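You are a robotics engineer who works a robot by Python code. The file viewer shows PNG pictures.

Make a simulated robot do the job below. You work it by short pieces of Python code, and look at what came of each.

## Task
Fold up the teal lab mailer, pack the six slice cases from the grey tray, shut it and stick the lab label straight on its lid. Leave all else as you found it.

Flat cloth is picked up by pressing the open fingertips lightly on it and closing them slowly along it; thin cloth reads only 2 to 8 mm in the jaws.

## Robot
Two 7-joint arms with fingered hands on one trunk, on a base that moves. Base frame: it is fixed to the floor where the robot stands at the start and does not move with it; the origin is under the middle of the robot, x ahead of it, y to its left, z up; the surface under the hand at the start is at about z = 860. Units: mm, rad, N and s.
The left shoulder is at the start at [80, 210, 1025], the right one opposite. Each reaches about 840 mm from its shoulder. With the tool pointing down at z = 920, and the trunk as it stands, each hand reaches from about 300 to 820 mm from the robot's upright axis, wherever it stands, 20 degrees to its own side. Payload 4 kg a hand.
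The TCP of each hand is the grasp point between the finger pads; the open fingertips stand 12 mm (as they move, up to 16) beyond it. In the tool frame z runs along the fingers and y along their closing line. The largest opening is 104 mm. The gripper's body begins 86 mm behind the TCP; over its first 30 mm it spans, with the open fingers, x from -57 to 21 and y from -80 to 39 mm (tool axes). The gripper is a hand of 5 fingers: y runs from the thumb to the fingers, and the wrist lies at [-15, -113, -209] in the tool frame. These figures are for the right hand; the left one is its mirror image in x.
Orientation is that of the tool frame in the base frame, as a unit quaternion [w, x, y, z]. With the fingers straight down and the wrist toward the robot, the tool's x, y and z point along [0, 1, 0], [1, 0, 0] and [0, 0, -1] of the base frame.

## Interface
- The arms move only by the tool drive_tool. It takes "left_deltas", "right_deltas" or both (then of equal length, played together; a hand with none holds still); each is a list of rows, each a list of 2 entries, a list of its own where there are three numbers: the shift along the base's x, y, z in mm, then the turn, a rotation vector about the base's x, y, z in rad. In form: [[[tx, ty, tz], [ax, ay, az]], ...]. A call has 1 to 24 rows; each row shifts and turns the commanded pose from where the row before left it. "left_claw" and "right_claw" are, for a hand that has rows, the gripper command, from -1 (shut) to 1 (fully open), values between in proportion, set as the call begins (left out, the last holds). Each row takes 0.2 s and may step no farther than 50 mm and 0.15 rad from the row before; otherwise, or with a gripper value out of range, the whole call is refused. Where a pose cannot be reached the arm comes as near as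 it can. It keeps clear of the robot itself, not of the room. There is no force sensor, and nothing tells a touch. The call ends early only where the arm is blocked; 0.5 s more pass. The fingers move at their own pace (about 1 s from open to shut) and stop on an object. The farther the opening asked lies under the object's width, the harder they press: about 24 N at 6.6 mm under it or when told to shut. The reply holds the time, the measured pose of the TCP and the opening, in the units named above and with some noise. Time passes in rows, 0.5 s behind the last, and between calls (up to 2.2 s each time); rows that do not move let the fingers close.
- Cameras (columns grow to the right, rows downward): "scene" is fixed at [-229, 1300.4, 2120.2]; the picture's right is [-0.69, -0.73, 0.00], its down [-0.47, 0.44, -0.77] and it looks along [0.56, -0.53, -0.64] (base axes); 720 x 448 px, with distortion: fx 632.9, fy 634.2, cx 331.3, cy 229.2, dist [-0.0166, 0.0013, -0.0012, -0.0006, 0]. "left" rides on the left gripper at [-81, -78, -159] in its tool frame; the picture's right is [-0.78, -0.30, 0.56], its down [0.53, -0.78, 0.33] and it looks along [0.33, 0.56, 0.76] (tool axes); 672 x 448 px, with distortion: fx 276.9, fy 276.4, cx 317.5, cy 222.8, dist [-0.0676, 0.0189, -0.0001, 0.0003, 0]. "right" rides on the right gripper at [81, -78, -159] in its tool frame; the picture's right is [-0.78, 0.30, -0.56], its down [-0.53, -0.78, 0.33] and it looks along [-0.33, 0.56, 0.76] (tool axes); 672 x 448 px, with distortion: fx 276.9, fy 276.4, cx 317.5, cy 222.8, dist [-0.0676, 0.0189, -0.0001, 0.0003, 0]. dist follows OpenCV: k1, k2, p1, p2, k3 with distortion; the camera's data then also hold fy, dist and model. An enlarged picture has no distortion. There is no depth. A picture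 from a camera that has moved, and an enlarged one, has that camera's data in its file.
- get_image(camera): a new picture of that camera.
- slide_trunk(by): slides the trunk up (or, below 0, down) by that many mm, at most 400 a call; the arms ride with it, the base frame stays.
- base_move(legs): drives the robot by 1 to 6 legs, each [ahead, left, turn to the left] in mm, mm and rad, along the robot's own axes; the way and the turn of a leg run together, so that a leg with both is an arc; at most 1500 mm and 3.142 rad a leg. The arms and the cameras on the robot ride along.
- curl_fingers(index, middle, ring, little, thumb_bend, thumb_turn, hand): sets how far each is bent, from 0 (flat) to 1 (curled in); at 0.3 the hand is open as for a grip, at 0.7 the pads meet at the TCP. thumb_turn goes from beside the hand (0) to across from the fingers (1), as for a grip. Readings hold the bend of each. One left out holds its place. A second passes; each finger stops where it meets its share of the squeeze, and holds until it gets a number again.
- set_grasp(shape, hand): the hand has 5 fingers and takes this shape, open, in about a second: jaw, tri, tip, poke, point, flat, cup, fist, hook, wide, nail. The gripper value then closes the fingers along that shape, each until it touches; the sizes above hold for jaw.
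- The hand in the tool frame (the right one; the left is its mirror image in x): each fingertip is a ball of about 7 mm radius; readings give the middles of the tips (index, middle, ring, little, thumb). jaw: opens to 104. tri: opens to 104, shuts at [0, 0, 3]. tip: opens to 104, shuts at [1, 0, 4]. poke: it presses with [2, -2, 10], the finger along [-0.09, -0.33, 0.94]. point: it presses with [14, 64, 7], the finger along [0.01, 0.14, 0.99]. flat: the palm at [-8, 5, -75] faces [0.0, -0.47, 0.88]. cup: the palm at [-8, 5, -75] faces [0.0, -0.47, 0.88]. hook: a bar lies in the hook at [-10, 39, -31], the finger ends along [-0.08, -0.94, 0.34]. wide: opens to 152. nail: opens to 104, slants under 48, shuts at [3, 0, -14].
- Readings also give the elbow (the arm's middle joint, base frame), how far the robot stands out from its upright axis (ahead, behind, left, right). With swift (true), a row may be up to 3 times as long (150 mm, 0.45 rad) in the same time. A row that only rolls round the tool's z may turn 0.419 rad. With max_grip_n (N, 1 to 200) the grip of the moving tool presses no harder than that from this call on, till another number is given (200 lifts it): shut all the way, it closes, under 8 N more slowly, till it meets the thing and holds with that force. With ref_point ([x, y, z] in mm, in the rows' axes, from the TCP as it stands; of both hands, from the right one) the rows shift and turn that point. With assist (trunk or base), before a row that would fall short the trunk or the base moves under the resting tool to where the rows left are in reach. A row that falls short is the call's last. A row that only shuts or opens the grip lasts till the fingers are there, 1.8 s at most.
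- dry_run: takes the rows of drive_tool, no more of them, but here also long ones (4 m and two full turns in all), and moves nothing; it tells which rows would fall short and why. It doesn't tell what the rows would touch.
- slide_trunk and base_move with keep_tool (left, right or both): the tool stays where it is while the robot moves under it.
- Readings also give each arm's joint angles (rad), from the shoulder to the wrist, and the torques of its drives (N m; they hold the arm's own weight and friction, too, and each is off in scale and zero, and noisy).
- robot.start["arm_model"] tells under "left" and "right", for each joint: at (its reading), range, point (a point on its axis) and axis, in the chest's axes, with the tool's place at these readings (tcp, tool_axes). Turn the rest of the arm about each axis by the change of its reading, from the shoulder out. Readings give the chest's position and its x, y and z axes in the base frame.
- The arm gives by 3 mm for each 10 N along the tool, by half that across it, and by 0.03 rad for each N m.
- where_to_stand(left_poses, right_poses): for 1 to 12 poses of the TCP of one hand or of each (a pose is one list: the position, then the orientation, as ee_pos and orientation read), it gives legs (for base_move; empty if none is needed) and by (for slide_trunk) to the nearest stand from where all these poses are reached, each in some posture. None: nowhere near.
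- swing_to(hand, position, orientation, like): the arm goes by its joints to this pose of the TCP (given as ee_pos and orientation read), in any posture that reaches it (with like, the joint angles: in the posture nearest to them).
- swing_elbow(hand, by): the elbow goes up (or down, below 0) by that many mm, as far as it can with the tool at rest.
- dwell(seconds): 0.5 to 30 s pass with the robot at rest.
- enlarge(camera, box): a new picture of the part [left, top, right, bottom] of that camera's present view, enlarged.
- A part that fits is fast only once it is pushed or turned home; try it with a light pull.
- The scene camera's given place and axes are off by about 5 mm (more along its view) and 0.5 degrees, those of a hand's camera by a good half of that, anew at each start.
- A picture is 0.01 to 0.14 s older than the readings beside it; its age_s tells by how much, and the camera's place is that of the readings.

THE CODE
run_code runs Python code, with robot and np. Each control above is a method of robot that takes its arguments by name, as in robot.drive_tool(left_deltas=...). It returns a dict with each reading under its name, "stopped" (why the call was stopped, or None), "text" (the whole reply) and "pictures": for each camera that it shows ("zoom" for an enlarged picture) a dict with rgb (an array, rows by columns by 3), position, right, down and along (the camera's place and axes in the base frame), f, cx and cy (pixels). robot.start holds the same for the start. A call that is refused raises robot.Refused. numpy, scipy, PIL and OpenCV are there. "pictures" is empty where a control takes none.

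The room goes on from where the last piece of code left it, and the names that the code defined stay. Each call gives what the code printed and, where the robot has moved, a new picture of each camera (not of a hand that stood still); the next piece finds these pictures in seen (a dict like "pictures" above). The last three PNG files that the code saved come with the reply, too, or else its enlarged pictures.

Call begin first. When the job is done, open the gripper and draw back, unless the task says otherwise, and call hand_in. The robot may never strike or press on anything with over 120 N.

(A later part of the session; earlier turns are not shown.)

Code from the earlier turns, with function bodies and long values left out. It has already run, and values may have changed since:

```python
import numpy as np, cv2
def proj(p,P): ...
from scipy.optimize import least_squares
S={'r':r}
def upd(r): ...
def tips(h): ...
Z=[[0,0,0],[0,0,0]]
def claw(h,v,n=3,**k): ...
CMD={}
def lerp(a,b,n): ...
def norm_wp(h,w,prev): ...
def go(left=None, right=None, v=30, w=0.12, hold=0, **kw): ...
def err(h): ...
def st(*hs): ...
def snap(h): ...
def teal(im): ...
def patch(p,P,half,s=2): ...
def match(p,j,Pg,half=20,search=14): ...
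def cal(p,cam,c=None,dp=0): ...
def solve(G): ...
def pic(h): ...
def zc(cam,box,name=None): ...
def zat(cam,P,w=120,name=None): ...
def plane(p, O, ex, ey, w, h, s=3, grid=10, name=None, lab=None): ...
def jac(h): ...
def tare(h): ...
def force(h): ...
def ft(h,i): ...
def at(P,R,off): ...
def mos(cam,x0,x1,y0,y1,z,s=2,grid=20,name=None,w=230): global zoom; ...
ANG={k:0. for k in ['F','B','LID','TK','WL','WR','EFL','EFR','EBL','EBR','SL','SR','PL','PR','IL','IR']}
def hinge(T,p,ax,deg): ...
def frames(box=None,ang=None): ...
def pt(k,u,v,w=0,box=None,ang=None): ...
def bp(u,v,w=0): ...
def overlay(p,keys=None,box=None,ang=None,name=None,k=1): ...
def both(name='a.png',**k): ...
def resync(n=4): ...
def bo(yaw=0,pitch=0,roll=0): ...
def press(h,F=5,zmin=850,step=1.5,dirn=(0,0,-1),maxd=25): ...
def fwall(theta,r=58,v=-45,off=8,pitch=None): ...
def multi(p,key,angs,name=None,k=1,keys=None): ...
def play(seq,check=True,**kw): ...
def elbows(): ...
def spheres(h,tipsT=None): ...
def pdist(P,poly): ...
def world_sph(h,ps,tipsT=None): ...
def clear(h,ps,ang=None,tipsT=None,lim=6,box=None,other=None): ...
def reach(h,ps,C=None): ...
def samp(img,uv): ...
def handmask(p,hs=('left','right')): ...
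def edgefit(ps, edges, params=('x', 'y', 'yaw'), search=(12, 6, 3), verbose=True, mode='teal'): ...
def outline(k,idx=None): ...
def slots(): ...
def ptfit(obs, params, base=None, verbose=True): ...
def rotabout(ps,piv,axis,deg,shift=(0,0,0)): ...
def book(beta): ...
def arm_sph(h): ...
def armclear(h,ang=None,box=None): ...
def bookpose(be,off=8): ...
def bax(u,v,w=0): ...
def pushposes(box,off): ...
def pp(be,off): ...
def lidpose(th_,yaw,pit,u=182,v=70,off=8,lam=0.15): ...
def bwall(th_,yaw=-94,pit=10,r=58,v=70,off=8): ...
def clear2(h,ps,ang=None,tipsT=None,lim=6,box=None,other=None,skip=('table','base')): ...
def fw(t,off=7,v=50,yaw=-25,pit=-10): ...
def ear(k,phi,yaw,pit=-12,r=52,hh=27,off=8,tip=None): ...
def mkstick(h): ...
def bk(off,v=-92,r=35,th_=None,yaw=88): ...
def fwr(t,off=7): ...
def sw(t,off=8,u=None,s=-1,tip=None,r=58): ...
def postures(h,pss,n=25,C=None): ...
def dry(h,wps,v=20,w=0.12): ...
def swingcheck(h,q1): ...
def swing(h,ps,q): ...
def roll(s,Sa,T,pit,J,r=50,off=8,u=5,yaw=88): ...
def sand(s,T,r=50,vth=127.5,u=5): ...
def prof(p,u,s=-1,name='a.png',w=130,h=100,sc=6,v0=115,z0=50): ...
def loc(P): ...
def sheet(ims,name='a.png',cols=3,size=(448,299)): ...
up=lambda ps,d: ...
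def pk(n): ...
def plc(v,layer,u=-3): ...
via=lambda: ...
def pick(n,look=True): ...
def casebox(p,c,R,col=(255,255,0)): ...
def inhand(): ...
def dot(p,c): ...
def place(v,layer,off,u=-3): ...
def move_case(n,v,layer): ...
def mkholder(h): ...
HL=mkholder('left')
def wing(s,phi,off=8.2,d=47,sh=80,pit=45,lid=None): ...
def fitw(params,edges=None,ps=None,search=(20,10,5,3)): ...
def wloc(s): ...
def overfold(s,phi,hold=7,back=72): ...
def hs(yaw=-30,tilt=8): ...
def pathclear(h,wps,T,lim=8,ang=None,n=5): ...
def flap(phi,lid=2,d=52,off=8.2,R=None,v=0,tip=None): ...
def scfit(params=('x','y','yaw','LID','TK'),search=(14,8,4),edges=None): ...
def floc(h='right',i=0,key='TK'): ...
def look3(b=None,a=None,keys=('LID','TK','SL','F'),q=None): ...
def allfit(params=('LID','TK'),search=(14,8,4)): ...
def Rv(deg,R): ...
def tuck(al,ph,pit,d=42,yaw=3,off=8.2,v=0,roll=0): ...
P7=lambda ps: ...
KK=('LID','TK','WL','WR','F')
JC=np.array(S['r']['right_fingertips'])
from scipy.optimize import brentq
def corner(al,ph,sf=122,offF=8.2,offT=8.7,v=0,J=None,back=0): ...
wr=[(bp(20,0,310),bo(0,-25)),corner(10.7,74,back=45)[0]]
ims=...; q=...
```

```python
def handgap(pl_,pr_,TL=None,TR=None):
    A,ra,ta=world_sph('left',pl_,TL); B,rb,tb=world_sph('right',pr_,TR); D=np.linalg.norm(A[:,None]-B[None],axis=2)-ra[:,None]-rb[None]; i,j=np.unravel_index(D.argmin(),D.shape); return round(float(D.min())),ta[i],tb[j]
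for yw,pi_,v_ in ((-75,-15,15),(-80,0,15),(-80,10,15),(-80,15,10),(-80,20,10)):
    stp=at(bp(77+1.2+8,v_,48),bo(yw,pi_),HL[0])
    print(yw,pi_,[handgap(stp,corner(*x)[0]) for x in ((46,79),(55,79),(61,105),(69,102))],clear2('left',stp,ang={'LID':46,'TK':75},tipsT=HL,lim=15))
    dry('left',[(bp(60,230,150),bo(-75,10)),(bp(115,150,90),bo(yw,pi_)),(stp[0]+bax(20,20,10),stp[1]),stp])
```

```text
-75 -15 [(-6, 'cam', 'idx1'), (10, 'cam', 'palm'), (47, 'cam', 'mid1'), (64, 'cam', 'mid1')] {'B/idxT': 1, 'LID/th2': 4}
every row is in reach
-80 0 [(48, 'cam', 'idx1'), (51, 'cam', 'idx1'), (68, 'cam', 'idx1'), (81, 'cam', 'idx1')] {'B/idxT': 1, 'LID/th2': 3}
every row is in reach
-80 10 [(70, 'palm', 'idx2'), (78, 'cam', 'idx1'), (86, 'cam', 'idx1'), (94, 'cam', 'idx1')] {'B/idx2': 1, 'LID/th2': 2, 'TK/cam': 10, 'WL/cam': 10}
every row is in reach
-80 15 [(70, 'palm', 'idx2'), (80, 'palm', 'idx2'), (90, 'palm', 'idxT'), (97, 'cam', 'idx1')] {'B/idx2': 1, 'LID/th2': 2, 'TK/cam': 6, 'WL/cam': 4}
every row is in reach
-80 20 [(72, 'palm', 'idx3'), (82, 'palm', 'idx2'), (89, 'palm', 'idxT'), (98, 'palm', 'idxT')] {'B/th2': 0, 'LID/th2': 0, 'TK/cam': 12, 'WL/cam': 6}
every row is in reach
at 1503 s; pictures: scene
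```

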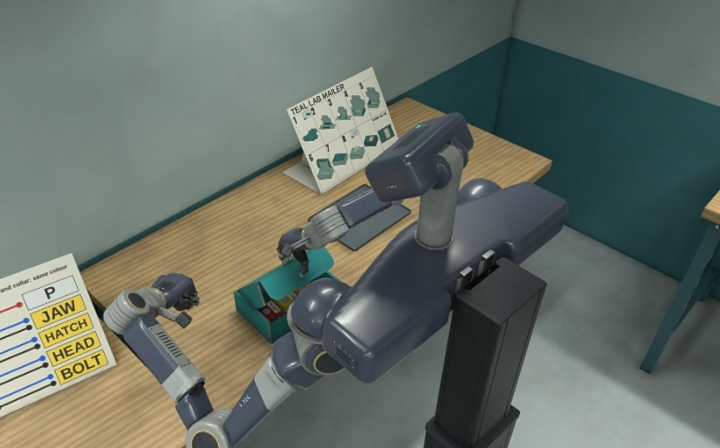

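```python
go(right=[corner(51,79)[0],corner(55,79)[0]],v=5,w=0.05,hold=1); ANG.update(LID=55,TK=72)
stp=at(bp(77+1.2+7.5,15,48),bo(-82,0),HL[0])
wl=[(bp(60,240,150),bo(-75,10)),(bp(120,170,90),bo(-82,0)),(stp[0]+bax(25,15,8),stp[1]),(stp[0]+bax(8,0,0),stp[1])]
bad=pathclear('left',wl,HL,lim=5,n=8); print(bad); cur=CMD['left']
for w_ in wl: print(min(handgap(p_,CMD['right'])[0] for p_ in lerp(cur,w_,6)),end=' '); cur=w_
assert not bad
go(left=wl,v=16); go(left=[stp],v=3,hold=2); print(loc(tips('left')[0]),loc(tips('left')[4]))
q=allfit(); print(floc('right',4),floc('right',1,'LID')); sheet(look3(q=q,keys=KK),'a.png',cols=3,size=(600,400))
```

```text
[]
210 169 78 57 [85.8  5.2 45.8] [90.9 16.1 52.3]
fit [37, 0, 35] med 2.29 [723.6 568.4 863.5] -2.54 {'LID': np.float64(54.0), 'TK': np.float64(67.8)}
[42.6 -1.4 -1.5] [124.1 -12.1  -6.3]
at 1512 s; pictures: scene, right, left, a.png
```

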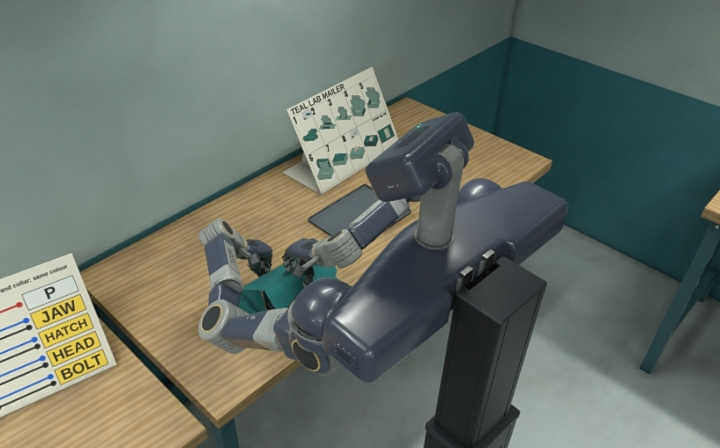

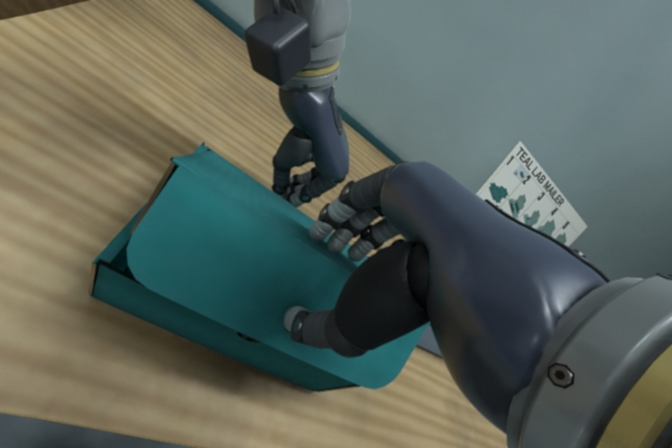

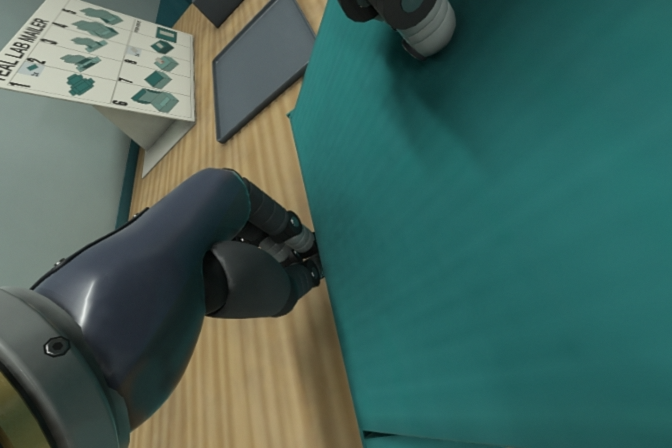

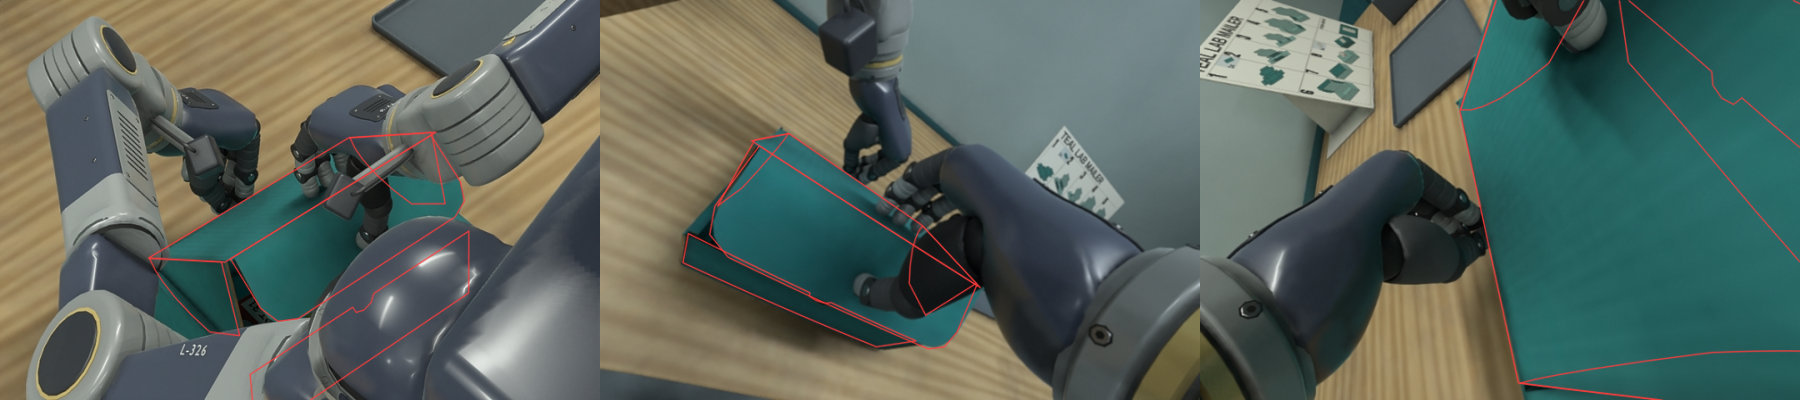

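```python
print(armclear('left')); elbows()
go(right=[corner(56,88)[0],corner(58,98)[0],corner(60,107)[0]],v=4,w=0.05,hold=1)
pr=pic('right'); ANG.update(LID=60,TK=102)
b,a=edgefit([pr],[('F',(-77,-110),(-77,110)),('F',(-77,115.5),(-148,115.5))],params=('x',),search=(6,3)) if False else (None,None)
ims=[multi(pr,'TK',[95,102,109],keys=['TK']),overlay(pr,keys=['F','LID']),zat('right',bp(-75,80,85),200),zat('scene',bp(-70,90,90),70)]
print(floc('right',4),floc('right',1,'LID'),loc(tips('right')[4]))
sheet(ims,'a.png',cols=2,size=(672,448))
```

```text
[(86, 'LID'), (87, 'WL')]
elbows [557.6, 855.2, 1128.9] [562.9, 263.7, 1213.0]
[50.4 -4.3 -7.3] [124.6 -14.2  -8.4] [-74.9  -4.3 100.4]
at 1514 s; pictures: scene, right, a.png
```

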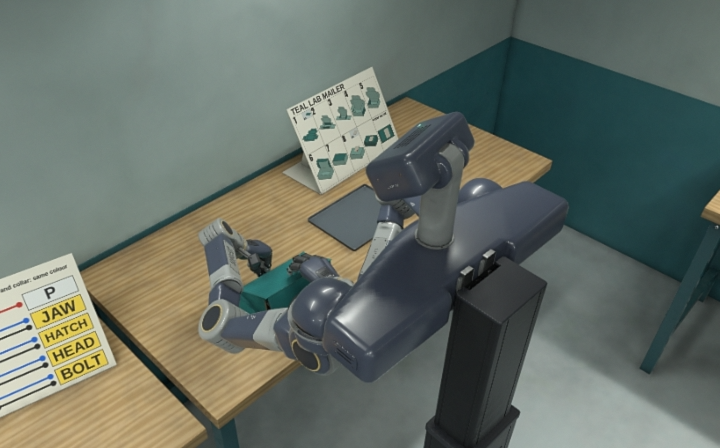

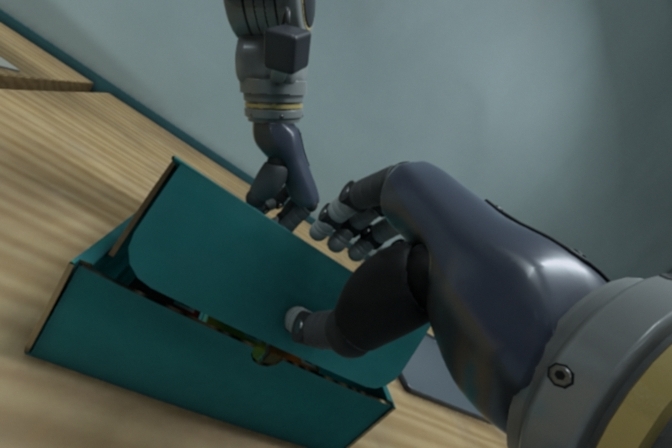

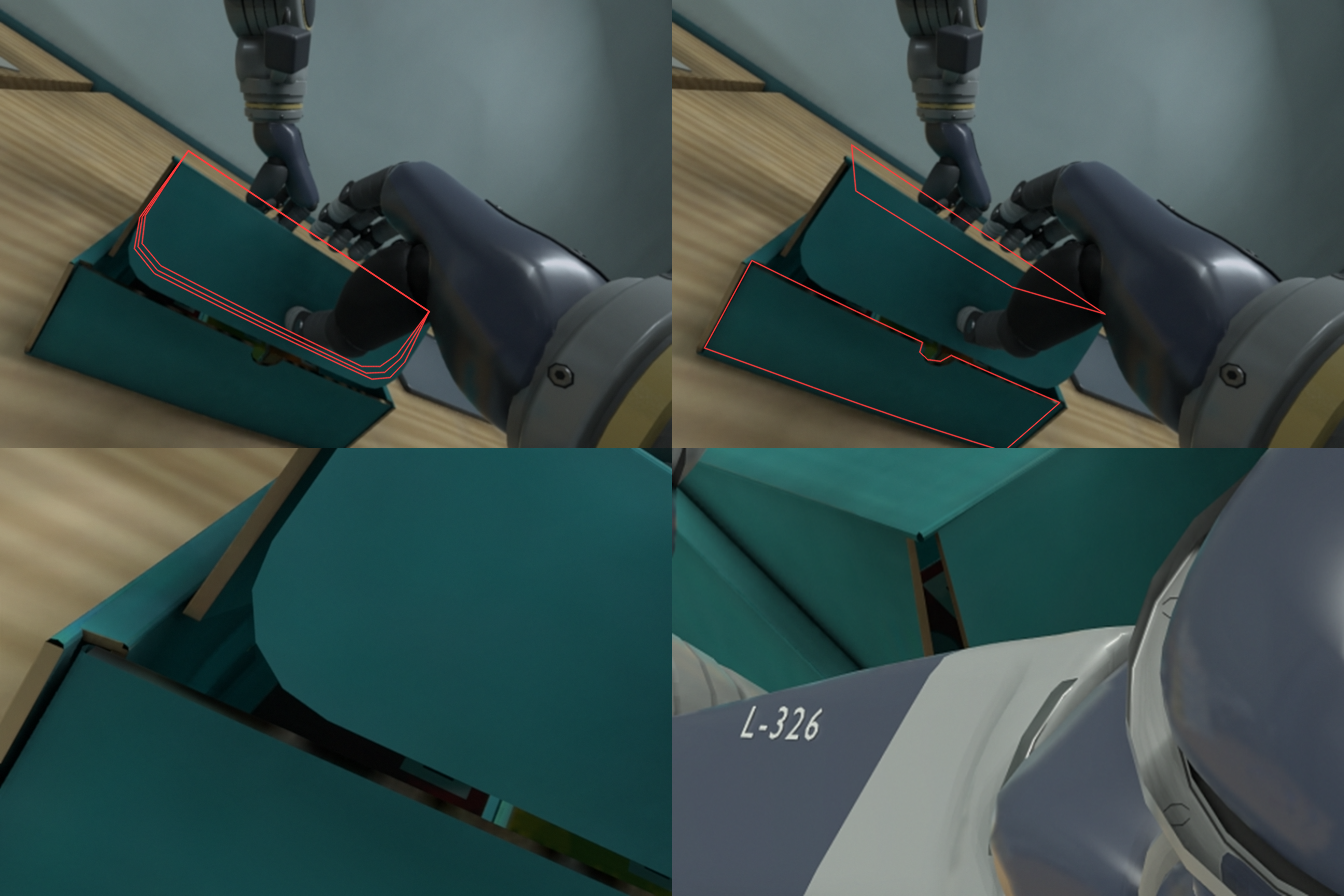

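```python
z1=ims[2]
def linefit(obs,x0):
    def f(x):
        a={'LID':x[0],'TK':x[1]}; out=[]
        for p,k,A,B,uv in obs:
            P=proj(p,np.array([pt(k,A[0]+(B[0]-A[0])*t,A[1]+(B[1]-A[1])*t,-1.0,ang=a) for t in np.linspace(0,1,60)])); d=np.linalg.norm(P-uv,axis=1); i=min(max(d.argmin(),1),58)
            t=P[i+1]-P[i-1]; t/=np.linalg.norm(t); out.append((t[0]*(uv[1]-P[i][1])-t[1]*(uv[0]-P[i][0]))*277/p['f'])
        return np.array(out)
    s=least_squares(f,x0); return s.x,np.round(s.fun,1)
obs=[(z1,'TK',(362.5,81),(362.5,-81),(328,720-448)),(z1,'TK',(362.5,81),(362.5,-81),(500,797-448)),(z1,'TK',(362.5,81),(362.5,-81),(660,865-448)),
     (z1,'TK',(297.6,102.5),(341,102.5),(305,455-448)),(z1,'TK',(297.6,102.5),(341,102.5),(272,535-448)),
     (pr,'TK',(297.6,102.5),(297.6,-102.5),(182,163)),(pr,'TK',(297.6,102.5),(297.6,-102.5),(240,199)),(pr,'TK',(297.6,102.5),(297.6,-102.5),(330,256))]
x,res=linefit(obs,[62,98]); print(x,res,loc(pt('TK',362.5,0,-1.15,ang={'LID':x[0],'TK':x[1]})))
a={'LID':x[0],'TK':x[1]}
sheet([overlay(pr,keys=['TK','F'],ang=a),overlay(z1,keys=['TK','F','WL'],ang=a),overlay(ims[3],keys=['TK','LID','WL'],ang=a),overlay(zat('right',bp(-75,-85,85),120),keys=['TK','F'],ang=a)],'a.png',cols=2,size=(672,448))
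```

```text
[62.7 95. ] [ 1.4  0.5 -1.4  2.9 -3.8  1.1 -0.5 -1.7] [-81.5   0.   80.2]
at 1514 s; pictures: a.png
```

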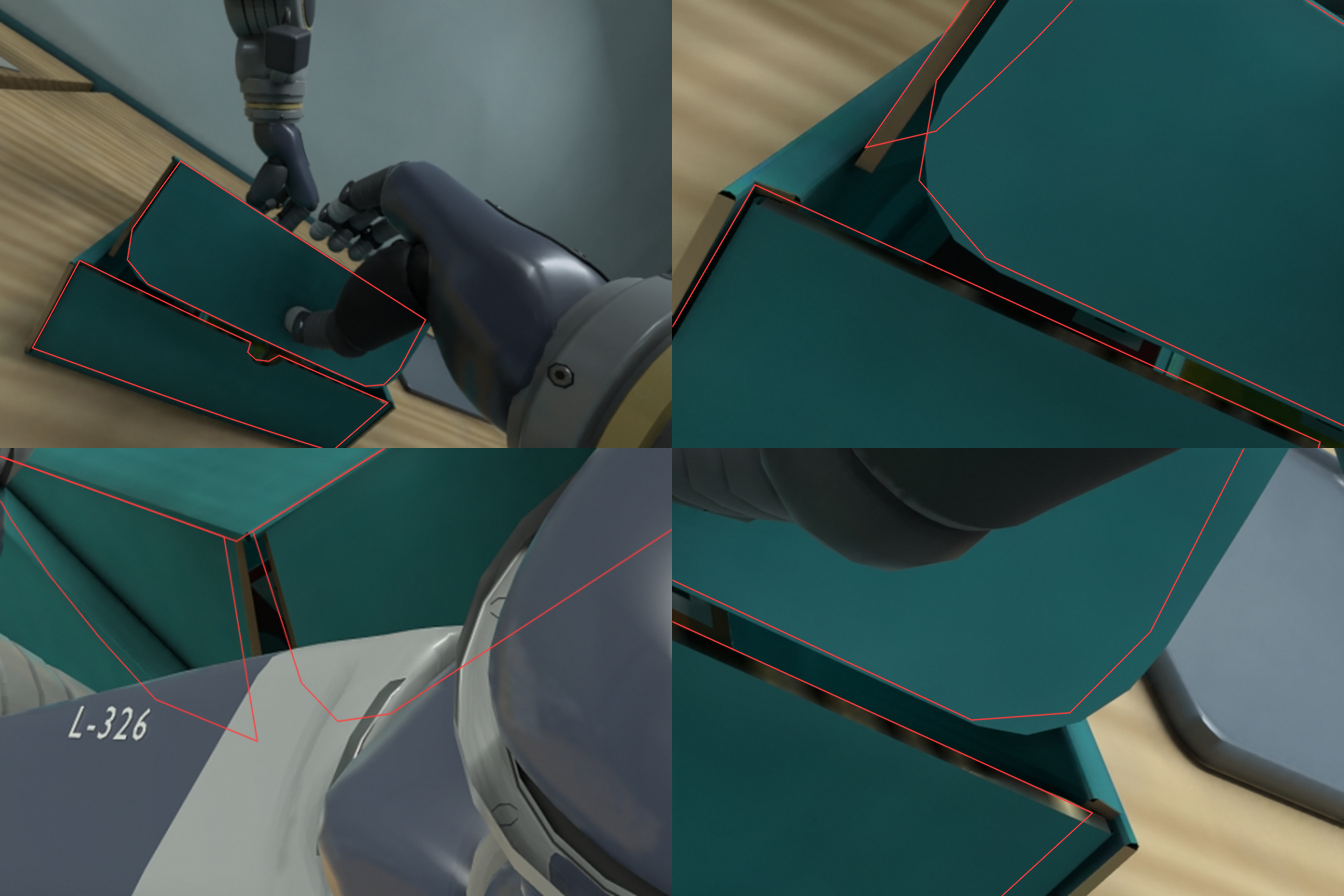

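```python
SH=bax(8.5,0,-2.5)
go(right=[(CMD['right'][0]+SH,CMD['right'][1])],v=3,hold=1)
pr=pic('right'); z1=zat('right',bp(-75,80,85),200); zs=zat('scene',bp(-70,90,90),70); z2=zat('right',bp(-75,-85,85),120)
a={'LID':62.5,'TK':104}
print(loc(tips('right')[4]),S['r']['right_fingertips'],loc(pt('TK',362.5,0,-1.15,ang=a)))
sheet([overlay(pr,keys=['TK','F'],ang=a),overlay(z1,keys=['TK','F','WL'],ang=a),overlay(zs,keys=['TK','LID','WL'],ang=a),overlay(z2,keys=['TK','F'],ang=a)],'a.png',cols=2,size=(672,448))
```

```text
[-66.4  -3.2  97.2] [[5.1, 31.6, 3.6], [-11.0, 30.6, 4.0], [-26.5, 32.5, 0.1], [-42.9, 34.0, -12.2], [-0.1, -32.3, 3.2]] [-71.8  -0.   77.5]
at 1515 s; pictures: scene, right, a.png
```

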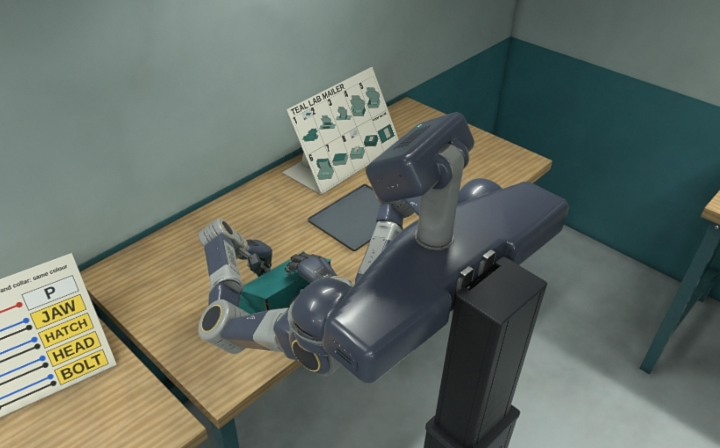

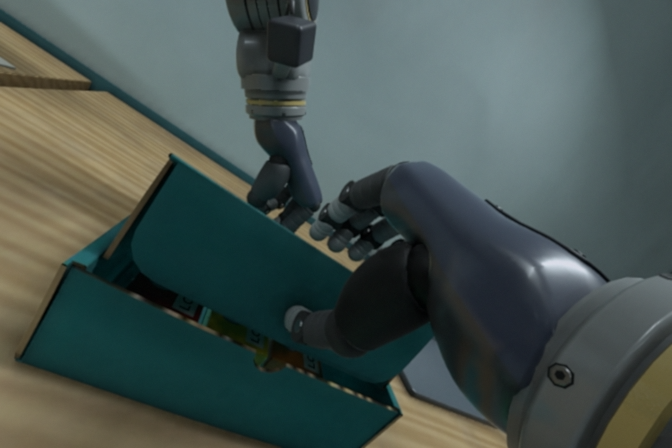

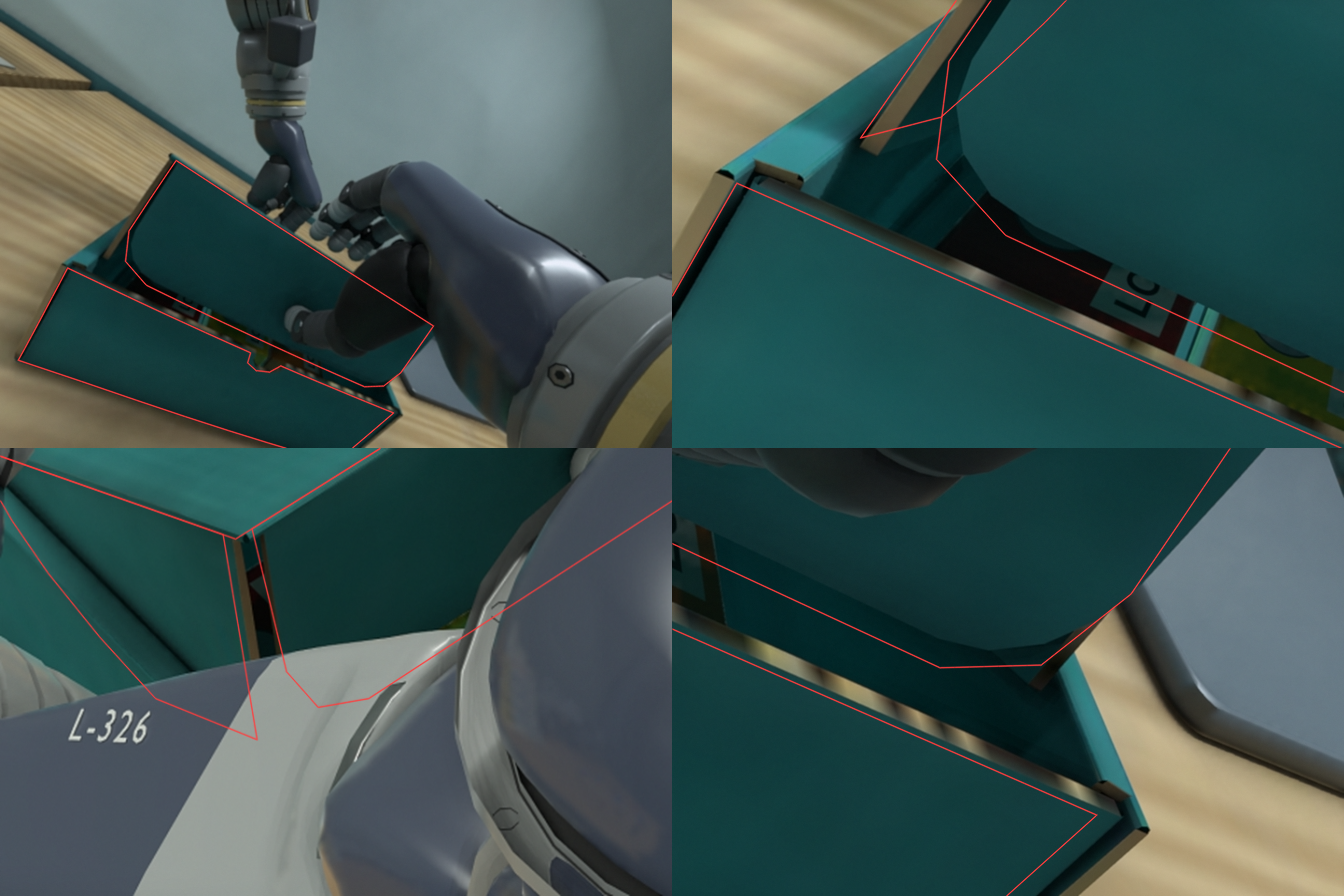

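```python
shf=lambda ps,k:(ps[0]+SH*k,ps[1])
go(right=[shf(corner(63,106)[0],0.75),shf(corner(66,103)[0],0.6),shf(corner(69,100)[0],0.45)],v=4,w=0.05,hold=0)
pr=pic('right'); z1=zat('right',bp(-75,80,75),200); zs=zat('scene',bp(-70,90,90),70); z2=zat('right',bp(-75,-85,75),120)
a={'LID':70,'TK':100}
print(loc(tips('right')[4]),S['r']['right_fingertips'],err('right'))
sheet([overlay(pr,keys=['TK','F'],ang=a),z1,overlay(zs,keys=['TK','LID','WL'],ang=a),z2],'a.png',cols=2,size=(672,448))
```

```text
[-77.3  -0.8  79.9] [[6.6, 32.0, 3.7], [-11.5, 32.4, 3.3], [-26.5, 32.5, 0.1], [-42.9, 34.0, -12.2], [1.2, -32.0, 2.5]] (array([-0.7, -2.2,  0. ]), array([ 0.3,  0.2, -0.1]))
at 1517 s; pictures: scene, right, a.png
```

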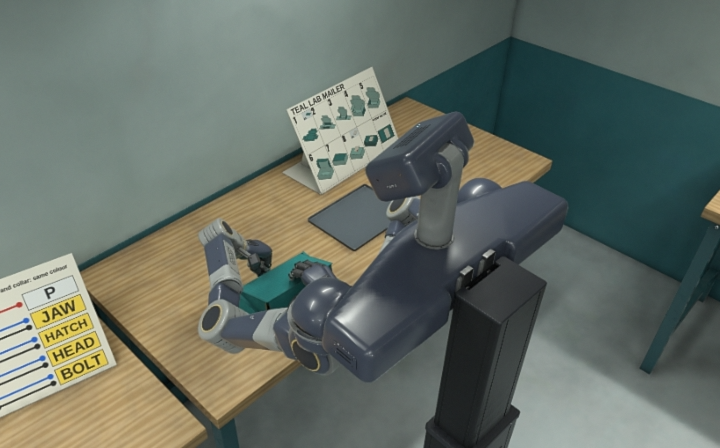

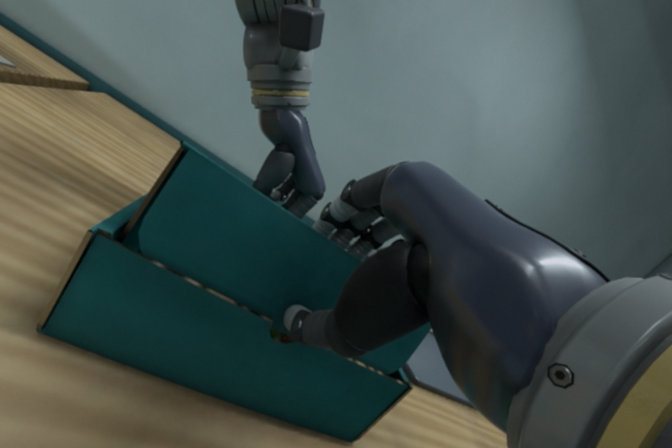

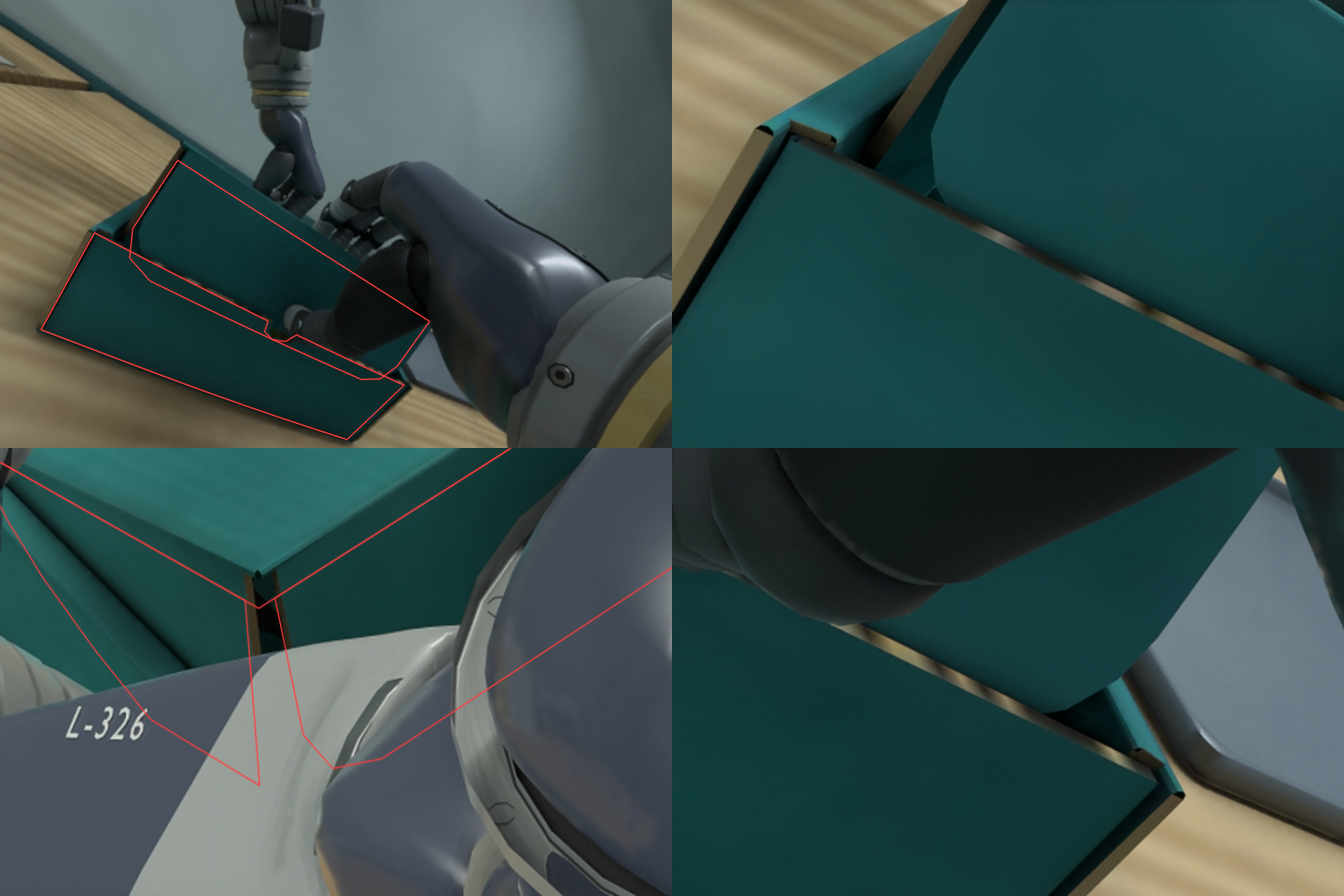

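```python
th=tips('right')[4]; p0=CMD['right']
wps=[rotabout(p0,th,bax(0,1,0),8),rotabout(p0,th,bax(0,1,0),16,shift=bax(-2,0,0))]
print([handgap(CMD['left'],w_) for w_ in wps]); dry('right',wps)
go(right=wps,v=3,w=0.04,hold=1)
pr=pic('right'); z1=zat('right',bp(-75,80,75),200); zs=zat('scene',bp(-70,90,90),70); z2=zat('right',bp(-75,-85,75),120)
a={'LID':74,'TK':100}
print(loc(tips('right')[4]),loc(tips('right')[1]),S['r']['right_fingertips'],err('right'))
sheet([overlay(pr,keys=['TK','F'],ang=a),z1,overlay(zs,keys=['TK','LID','WL'],ang=a),z2],'a.png',cols=2,size=(672,448))
```

```text
[(79, 'cam', 'idx1'), (74, 'cam', 'palm')]
every row is in reach
[-79.6  -1.1  80.5] [-22.5 -11.6 108.6] [[6.2, 32.0, 4.1], [-10.9, 31.4, 4.2], [-26.5, 32.5, 0.1], [-42.9, 34.0, -12.2], [-0.2, -32.2, 2.9]] (array([-1.1, -0.8,  1.5]), array([ 0.1, -0.3,  0.2]))
at 1519 s; pictures: scene, right, a.png
```

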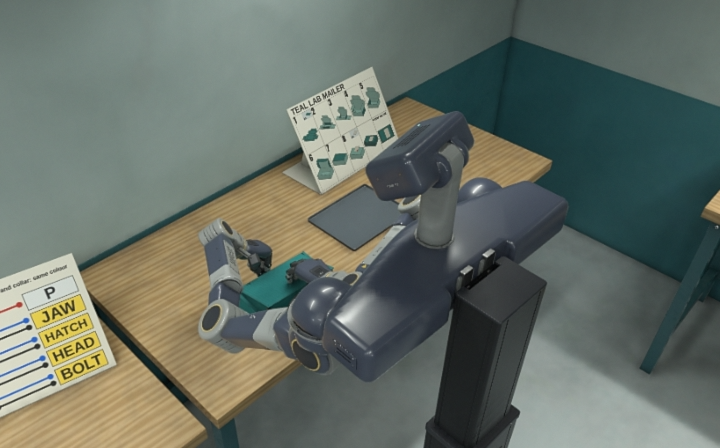

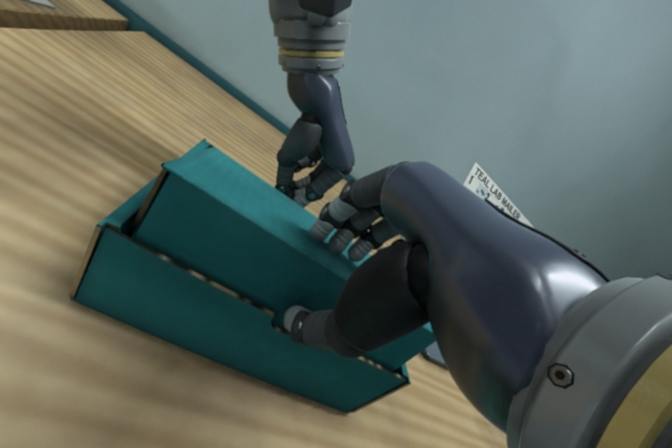

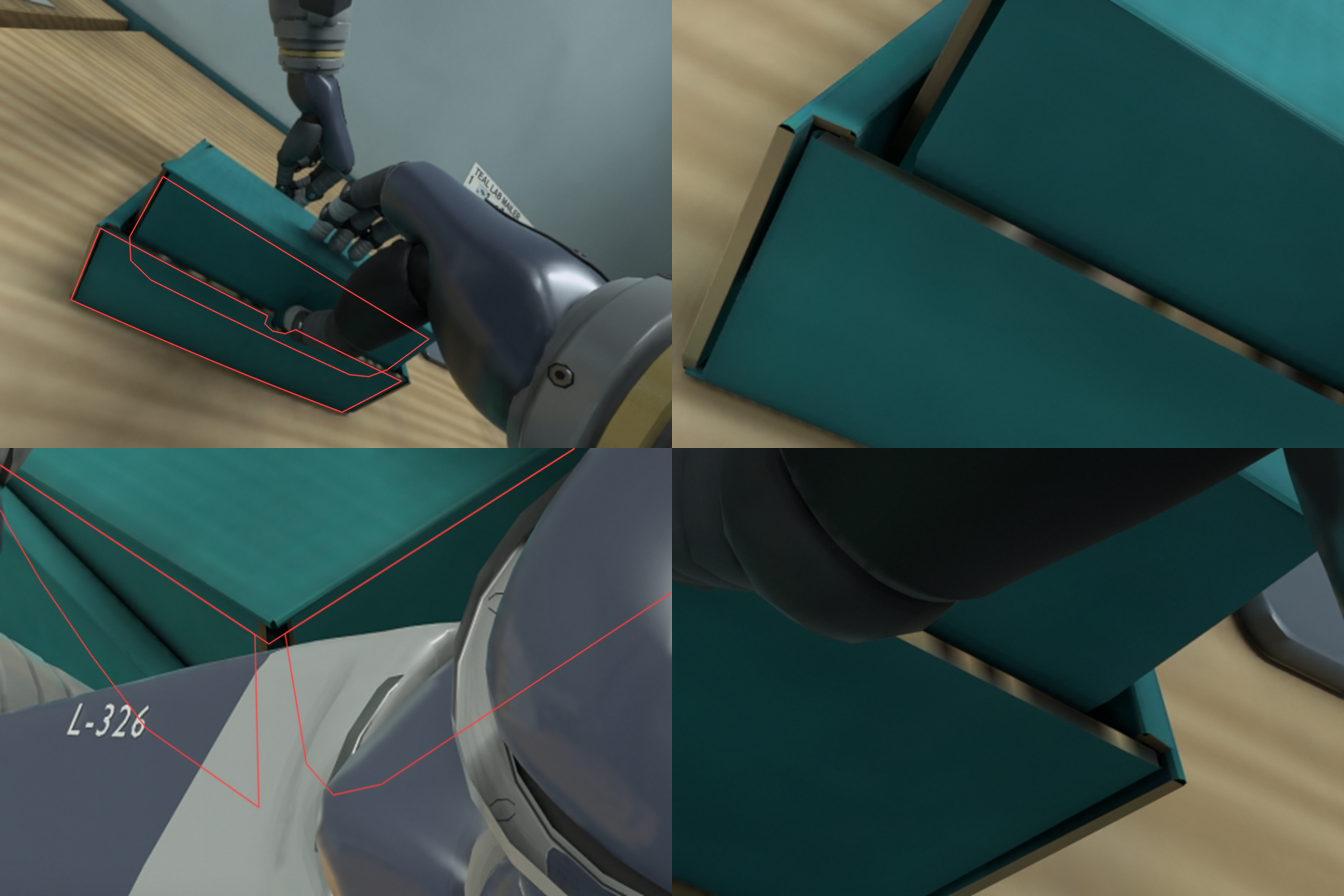

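```python
Fm=(JC[0]+JC[1])/2; Fm[0]=0
fp=lambda u,z,pit: at(bp(u,0,z),bo(0,pit),Fm)
wps=[fp(-33,106,27),fp(-34,95,20),fp(-34,86,15),fp(-34,81,15)]
print([handgap(CMD['left'],w_) for w_ in wps],[clear2('right',w_,tipsT=JC,lim=4,ang={'LID':90,'TK':90}) for w_ in wps]); dry('right',wps)
go(right=wps,v=3,w=0.04,hold=2)
pr=pic('right'); z1=zat('right',bp(-75,90,75),150); zs=zat('scene',bp(-30,100,70),70); z2=zat('right',bp(-75,-95,75),100)
a={'LID':89,'TK':90}
print(loc(tips('right')[4]),loc(tips('right')[1]),S['r']['right_fingertips'],err('right'))
sheet([overlay(pr,keys=['LID','F'],ang=a),z1,zs,z2],'a.png',cols=2,size=(672,448))
```

```text
[(80, 'cam', 'palm'), (78, 'cam', 'palm'), (76, 'cam', 'palm'), (79, 'cam', 'palm')] [{}, {}, {}, {'LID/midT': 1}]
every row is in reach
[-96.5  -0.2  68.5] [-36.4 -11.1  84.7] [[6.2, 32.0, 4.1], [-11.3, 30.0, 2.9], [-26.5, 32.5, 0.1], [-42.9, 34.0, -12.2], [-0.2, -32.2, 2.9]] (array([-1.6,  0.2,  2.7]), array([-0. , -0.1,  0.2]))
at 1523 s; pictures: scene, right, a.png
```

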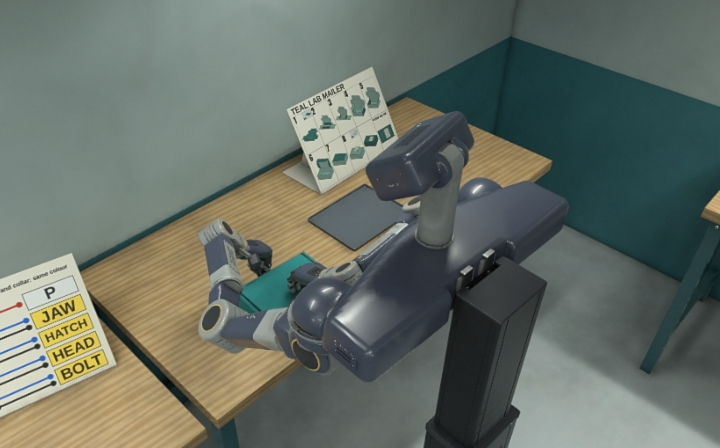

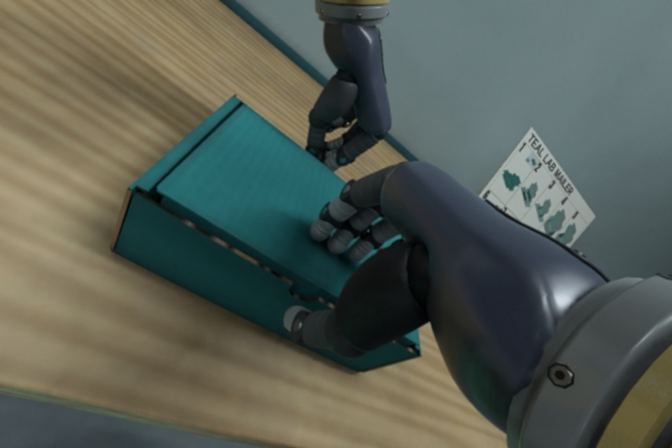

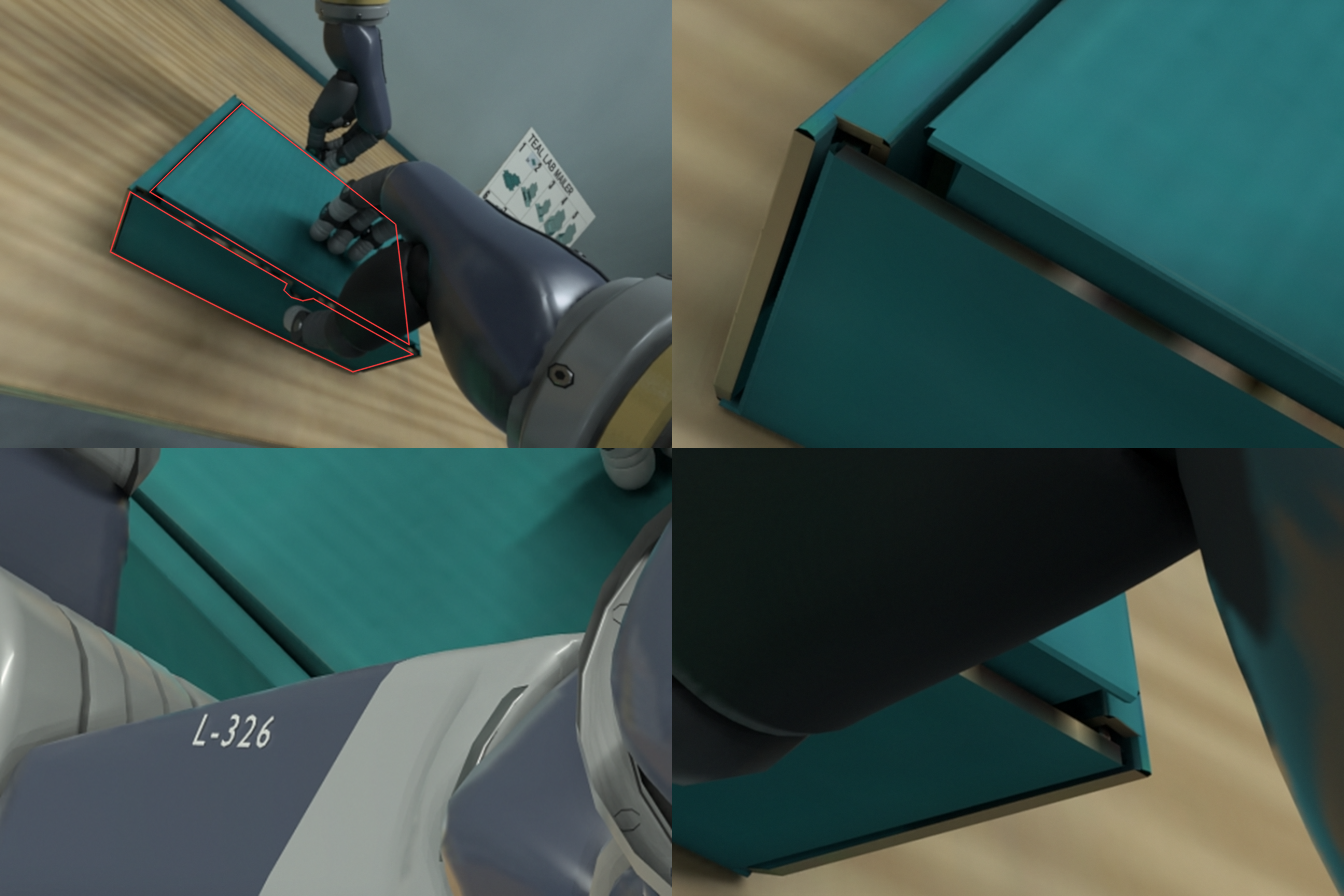

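```python
tare('right'); ims=[]
for z_ in (77,74.5):
    go(right=[fp(-34,z_,15)],v=2,hold=2); print(z_,force('right'),loc(tips('right')[1]),S['r']['right_fingertips'][:3])
    ims+=[zat('right',bp(-75,90,72),120),zat('right',bp(-75,-100,72),70)]
sheet(ims,'a.png',cols=2,size=(672,448))
```

```text
77 [-0.7  0.   0.2] [-33.6 -12.6  81.1] [[6.2, 32.0, 4.1], [-11.6, 32.9, 3.6], [-26.5, 32.5, 0.1]]
74.5 [-1.5  0.1  1.8] [-34.4 -14.3  76.5] [[6.2, 32.0, 4.1], [-12.2, 31.7, 4.8], [-26.5, 32.5, 0.1]]
at 1525 s; pictures: scene, right, a.png
```

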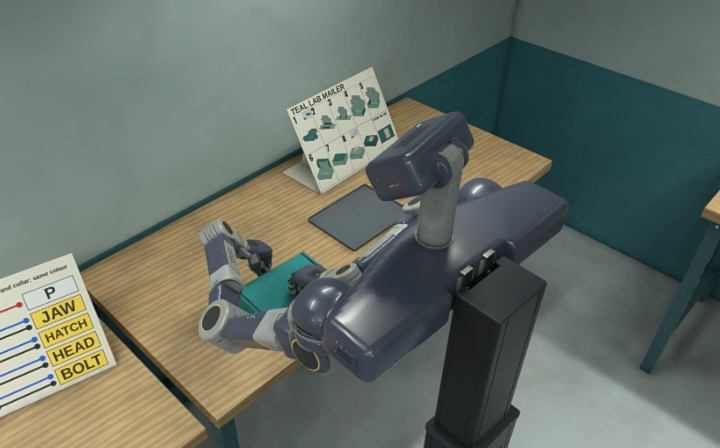

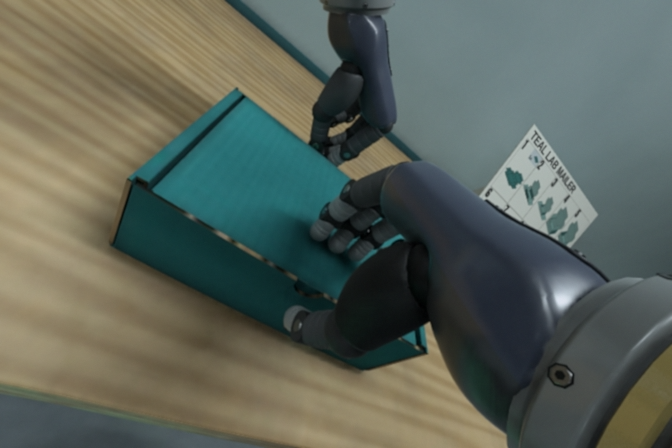

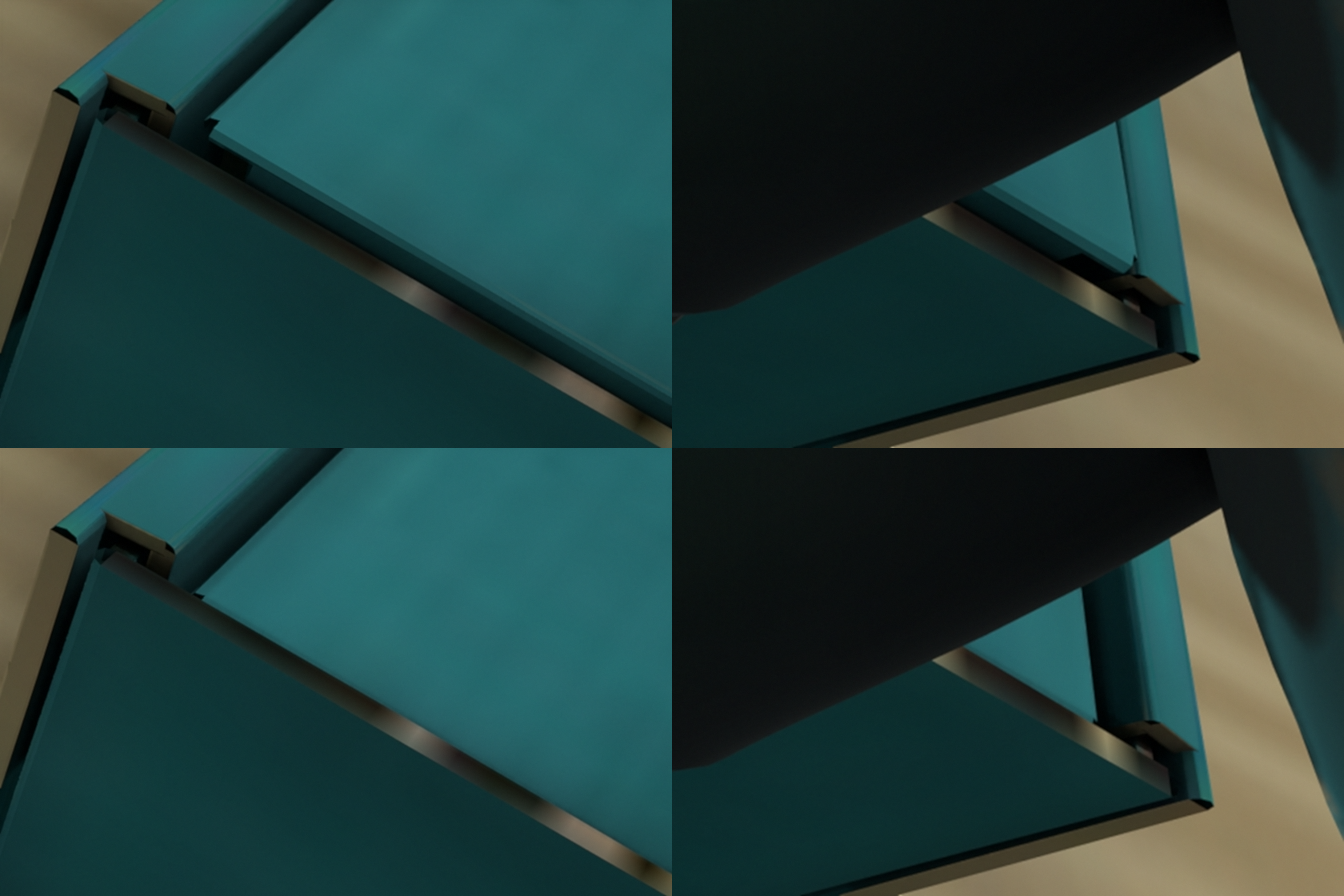

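```python
upd(robot.dwell(seconds=10))
go(right=[fp(-34,82,15),fp(-34,92,15)],v=2,hold=3)
ims=[zat('right',bp(-75,90,72),120),zat('right',bp(-75,-100,72),70)]
go(right=[fp(-34,125,15)],v=8,hold=2); upd(robot.dwell(seconds=5))
ims+=[zat('right',bp(-75,90,72),100),zat('right',bp(-30,0,72),330)]
sheet(ims,'a.png',cols=2,size=(672,448))
```

```text
at 1544 s; pictures: scene, right, a.png
```

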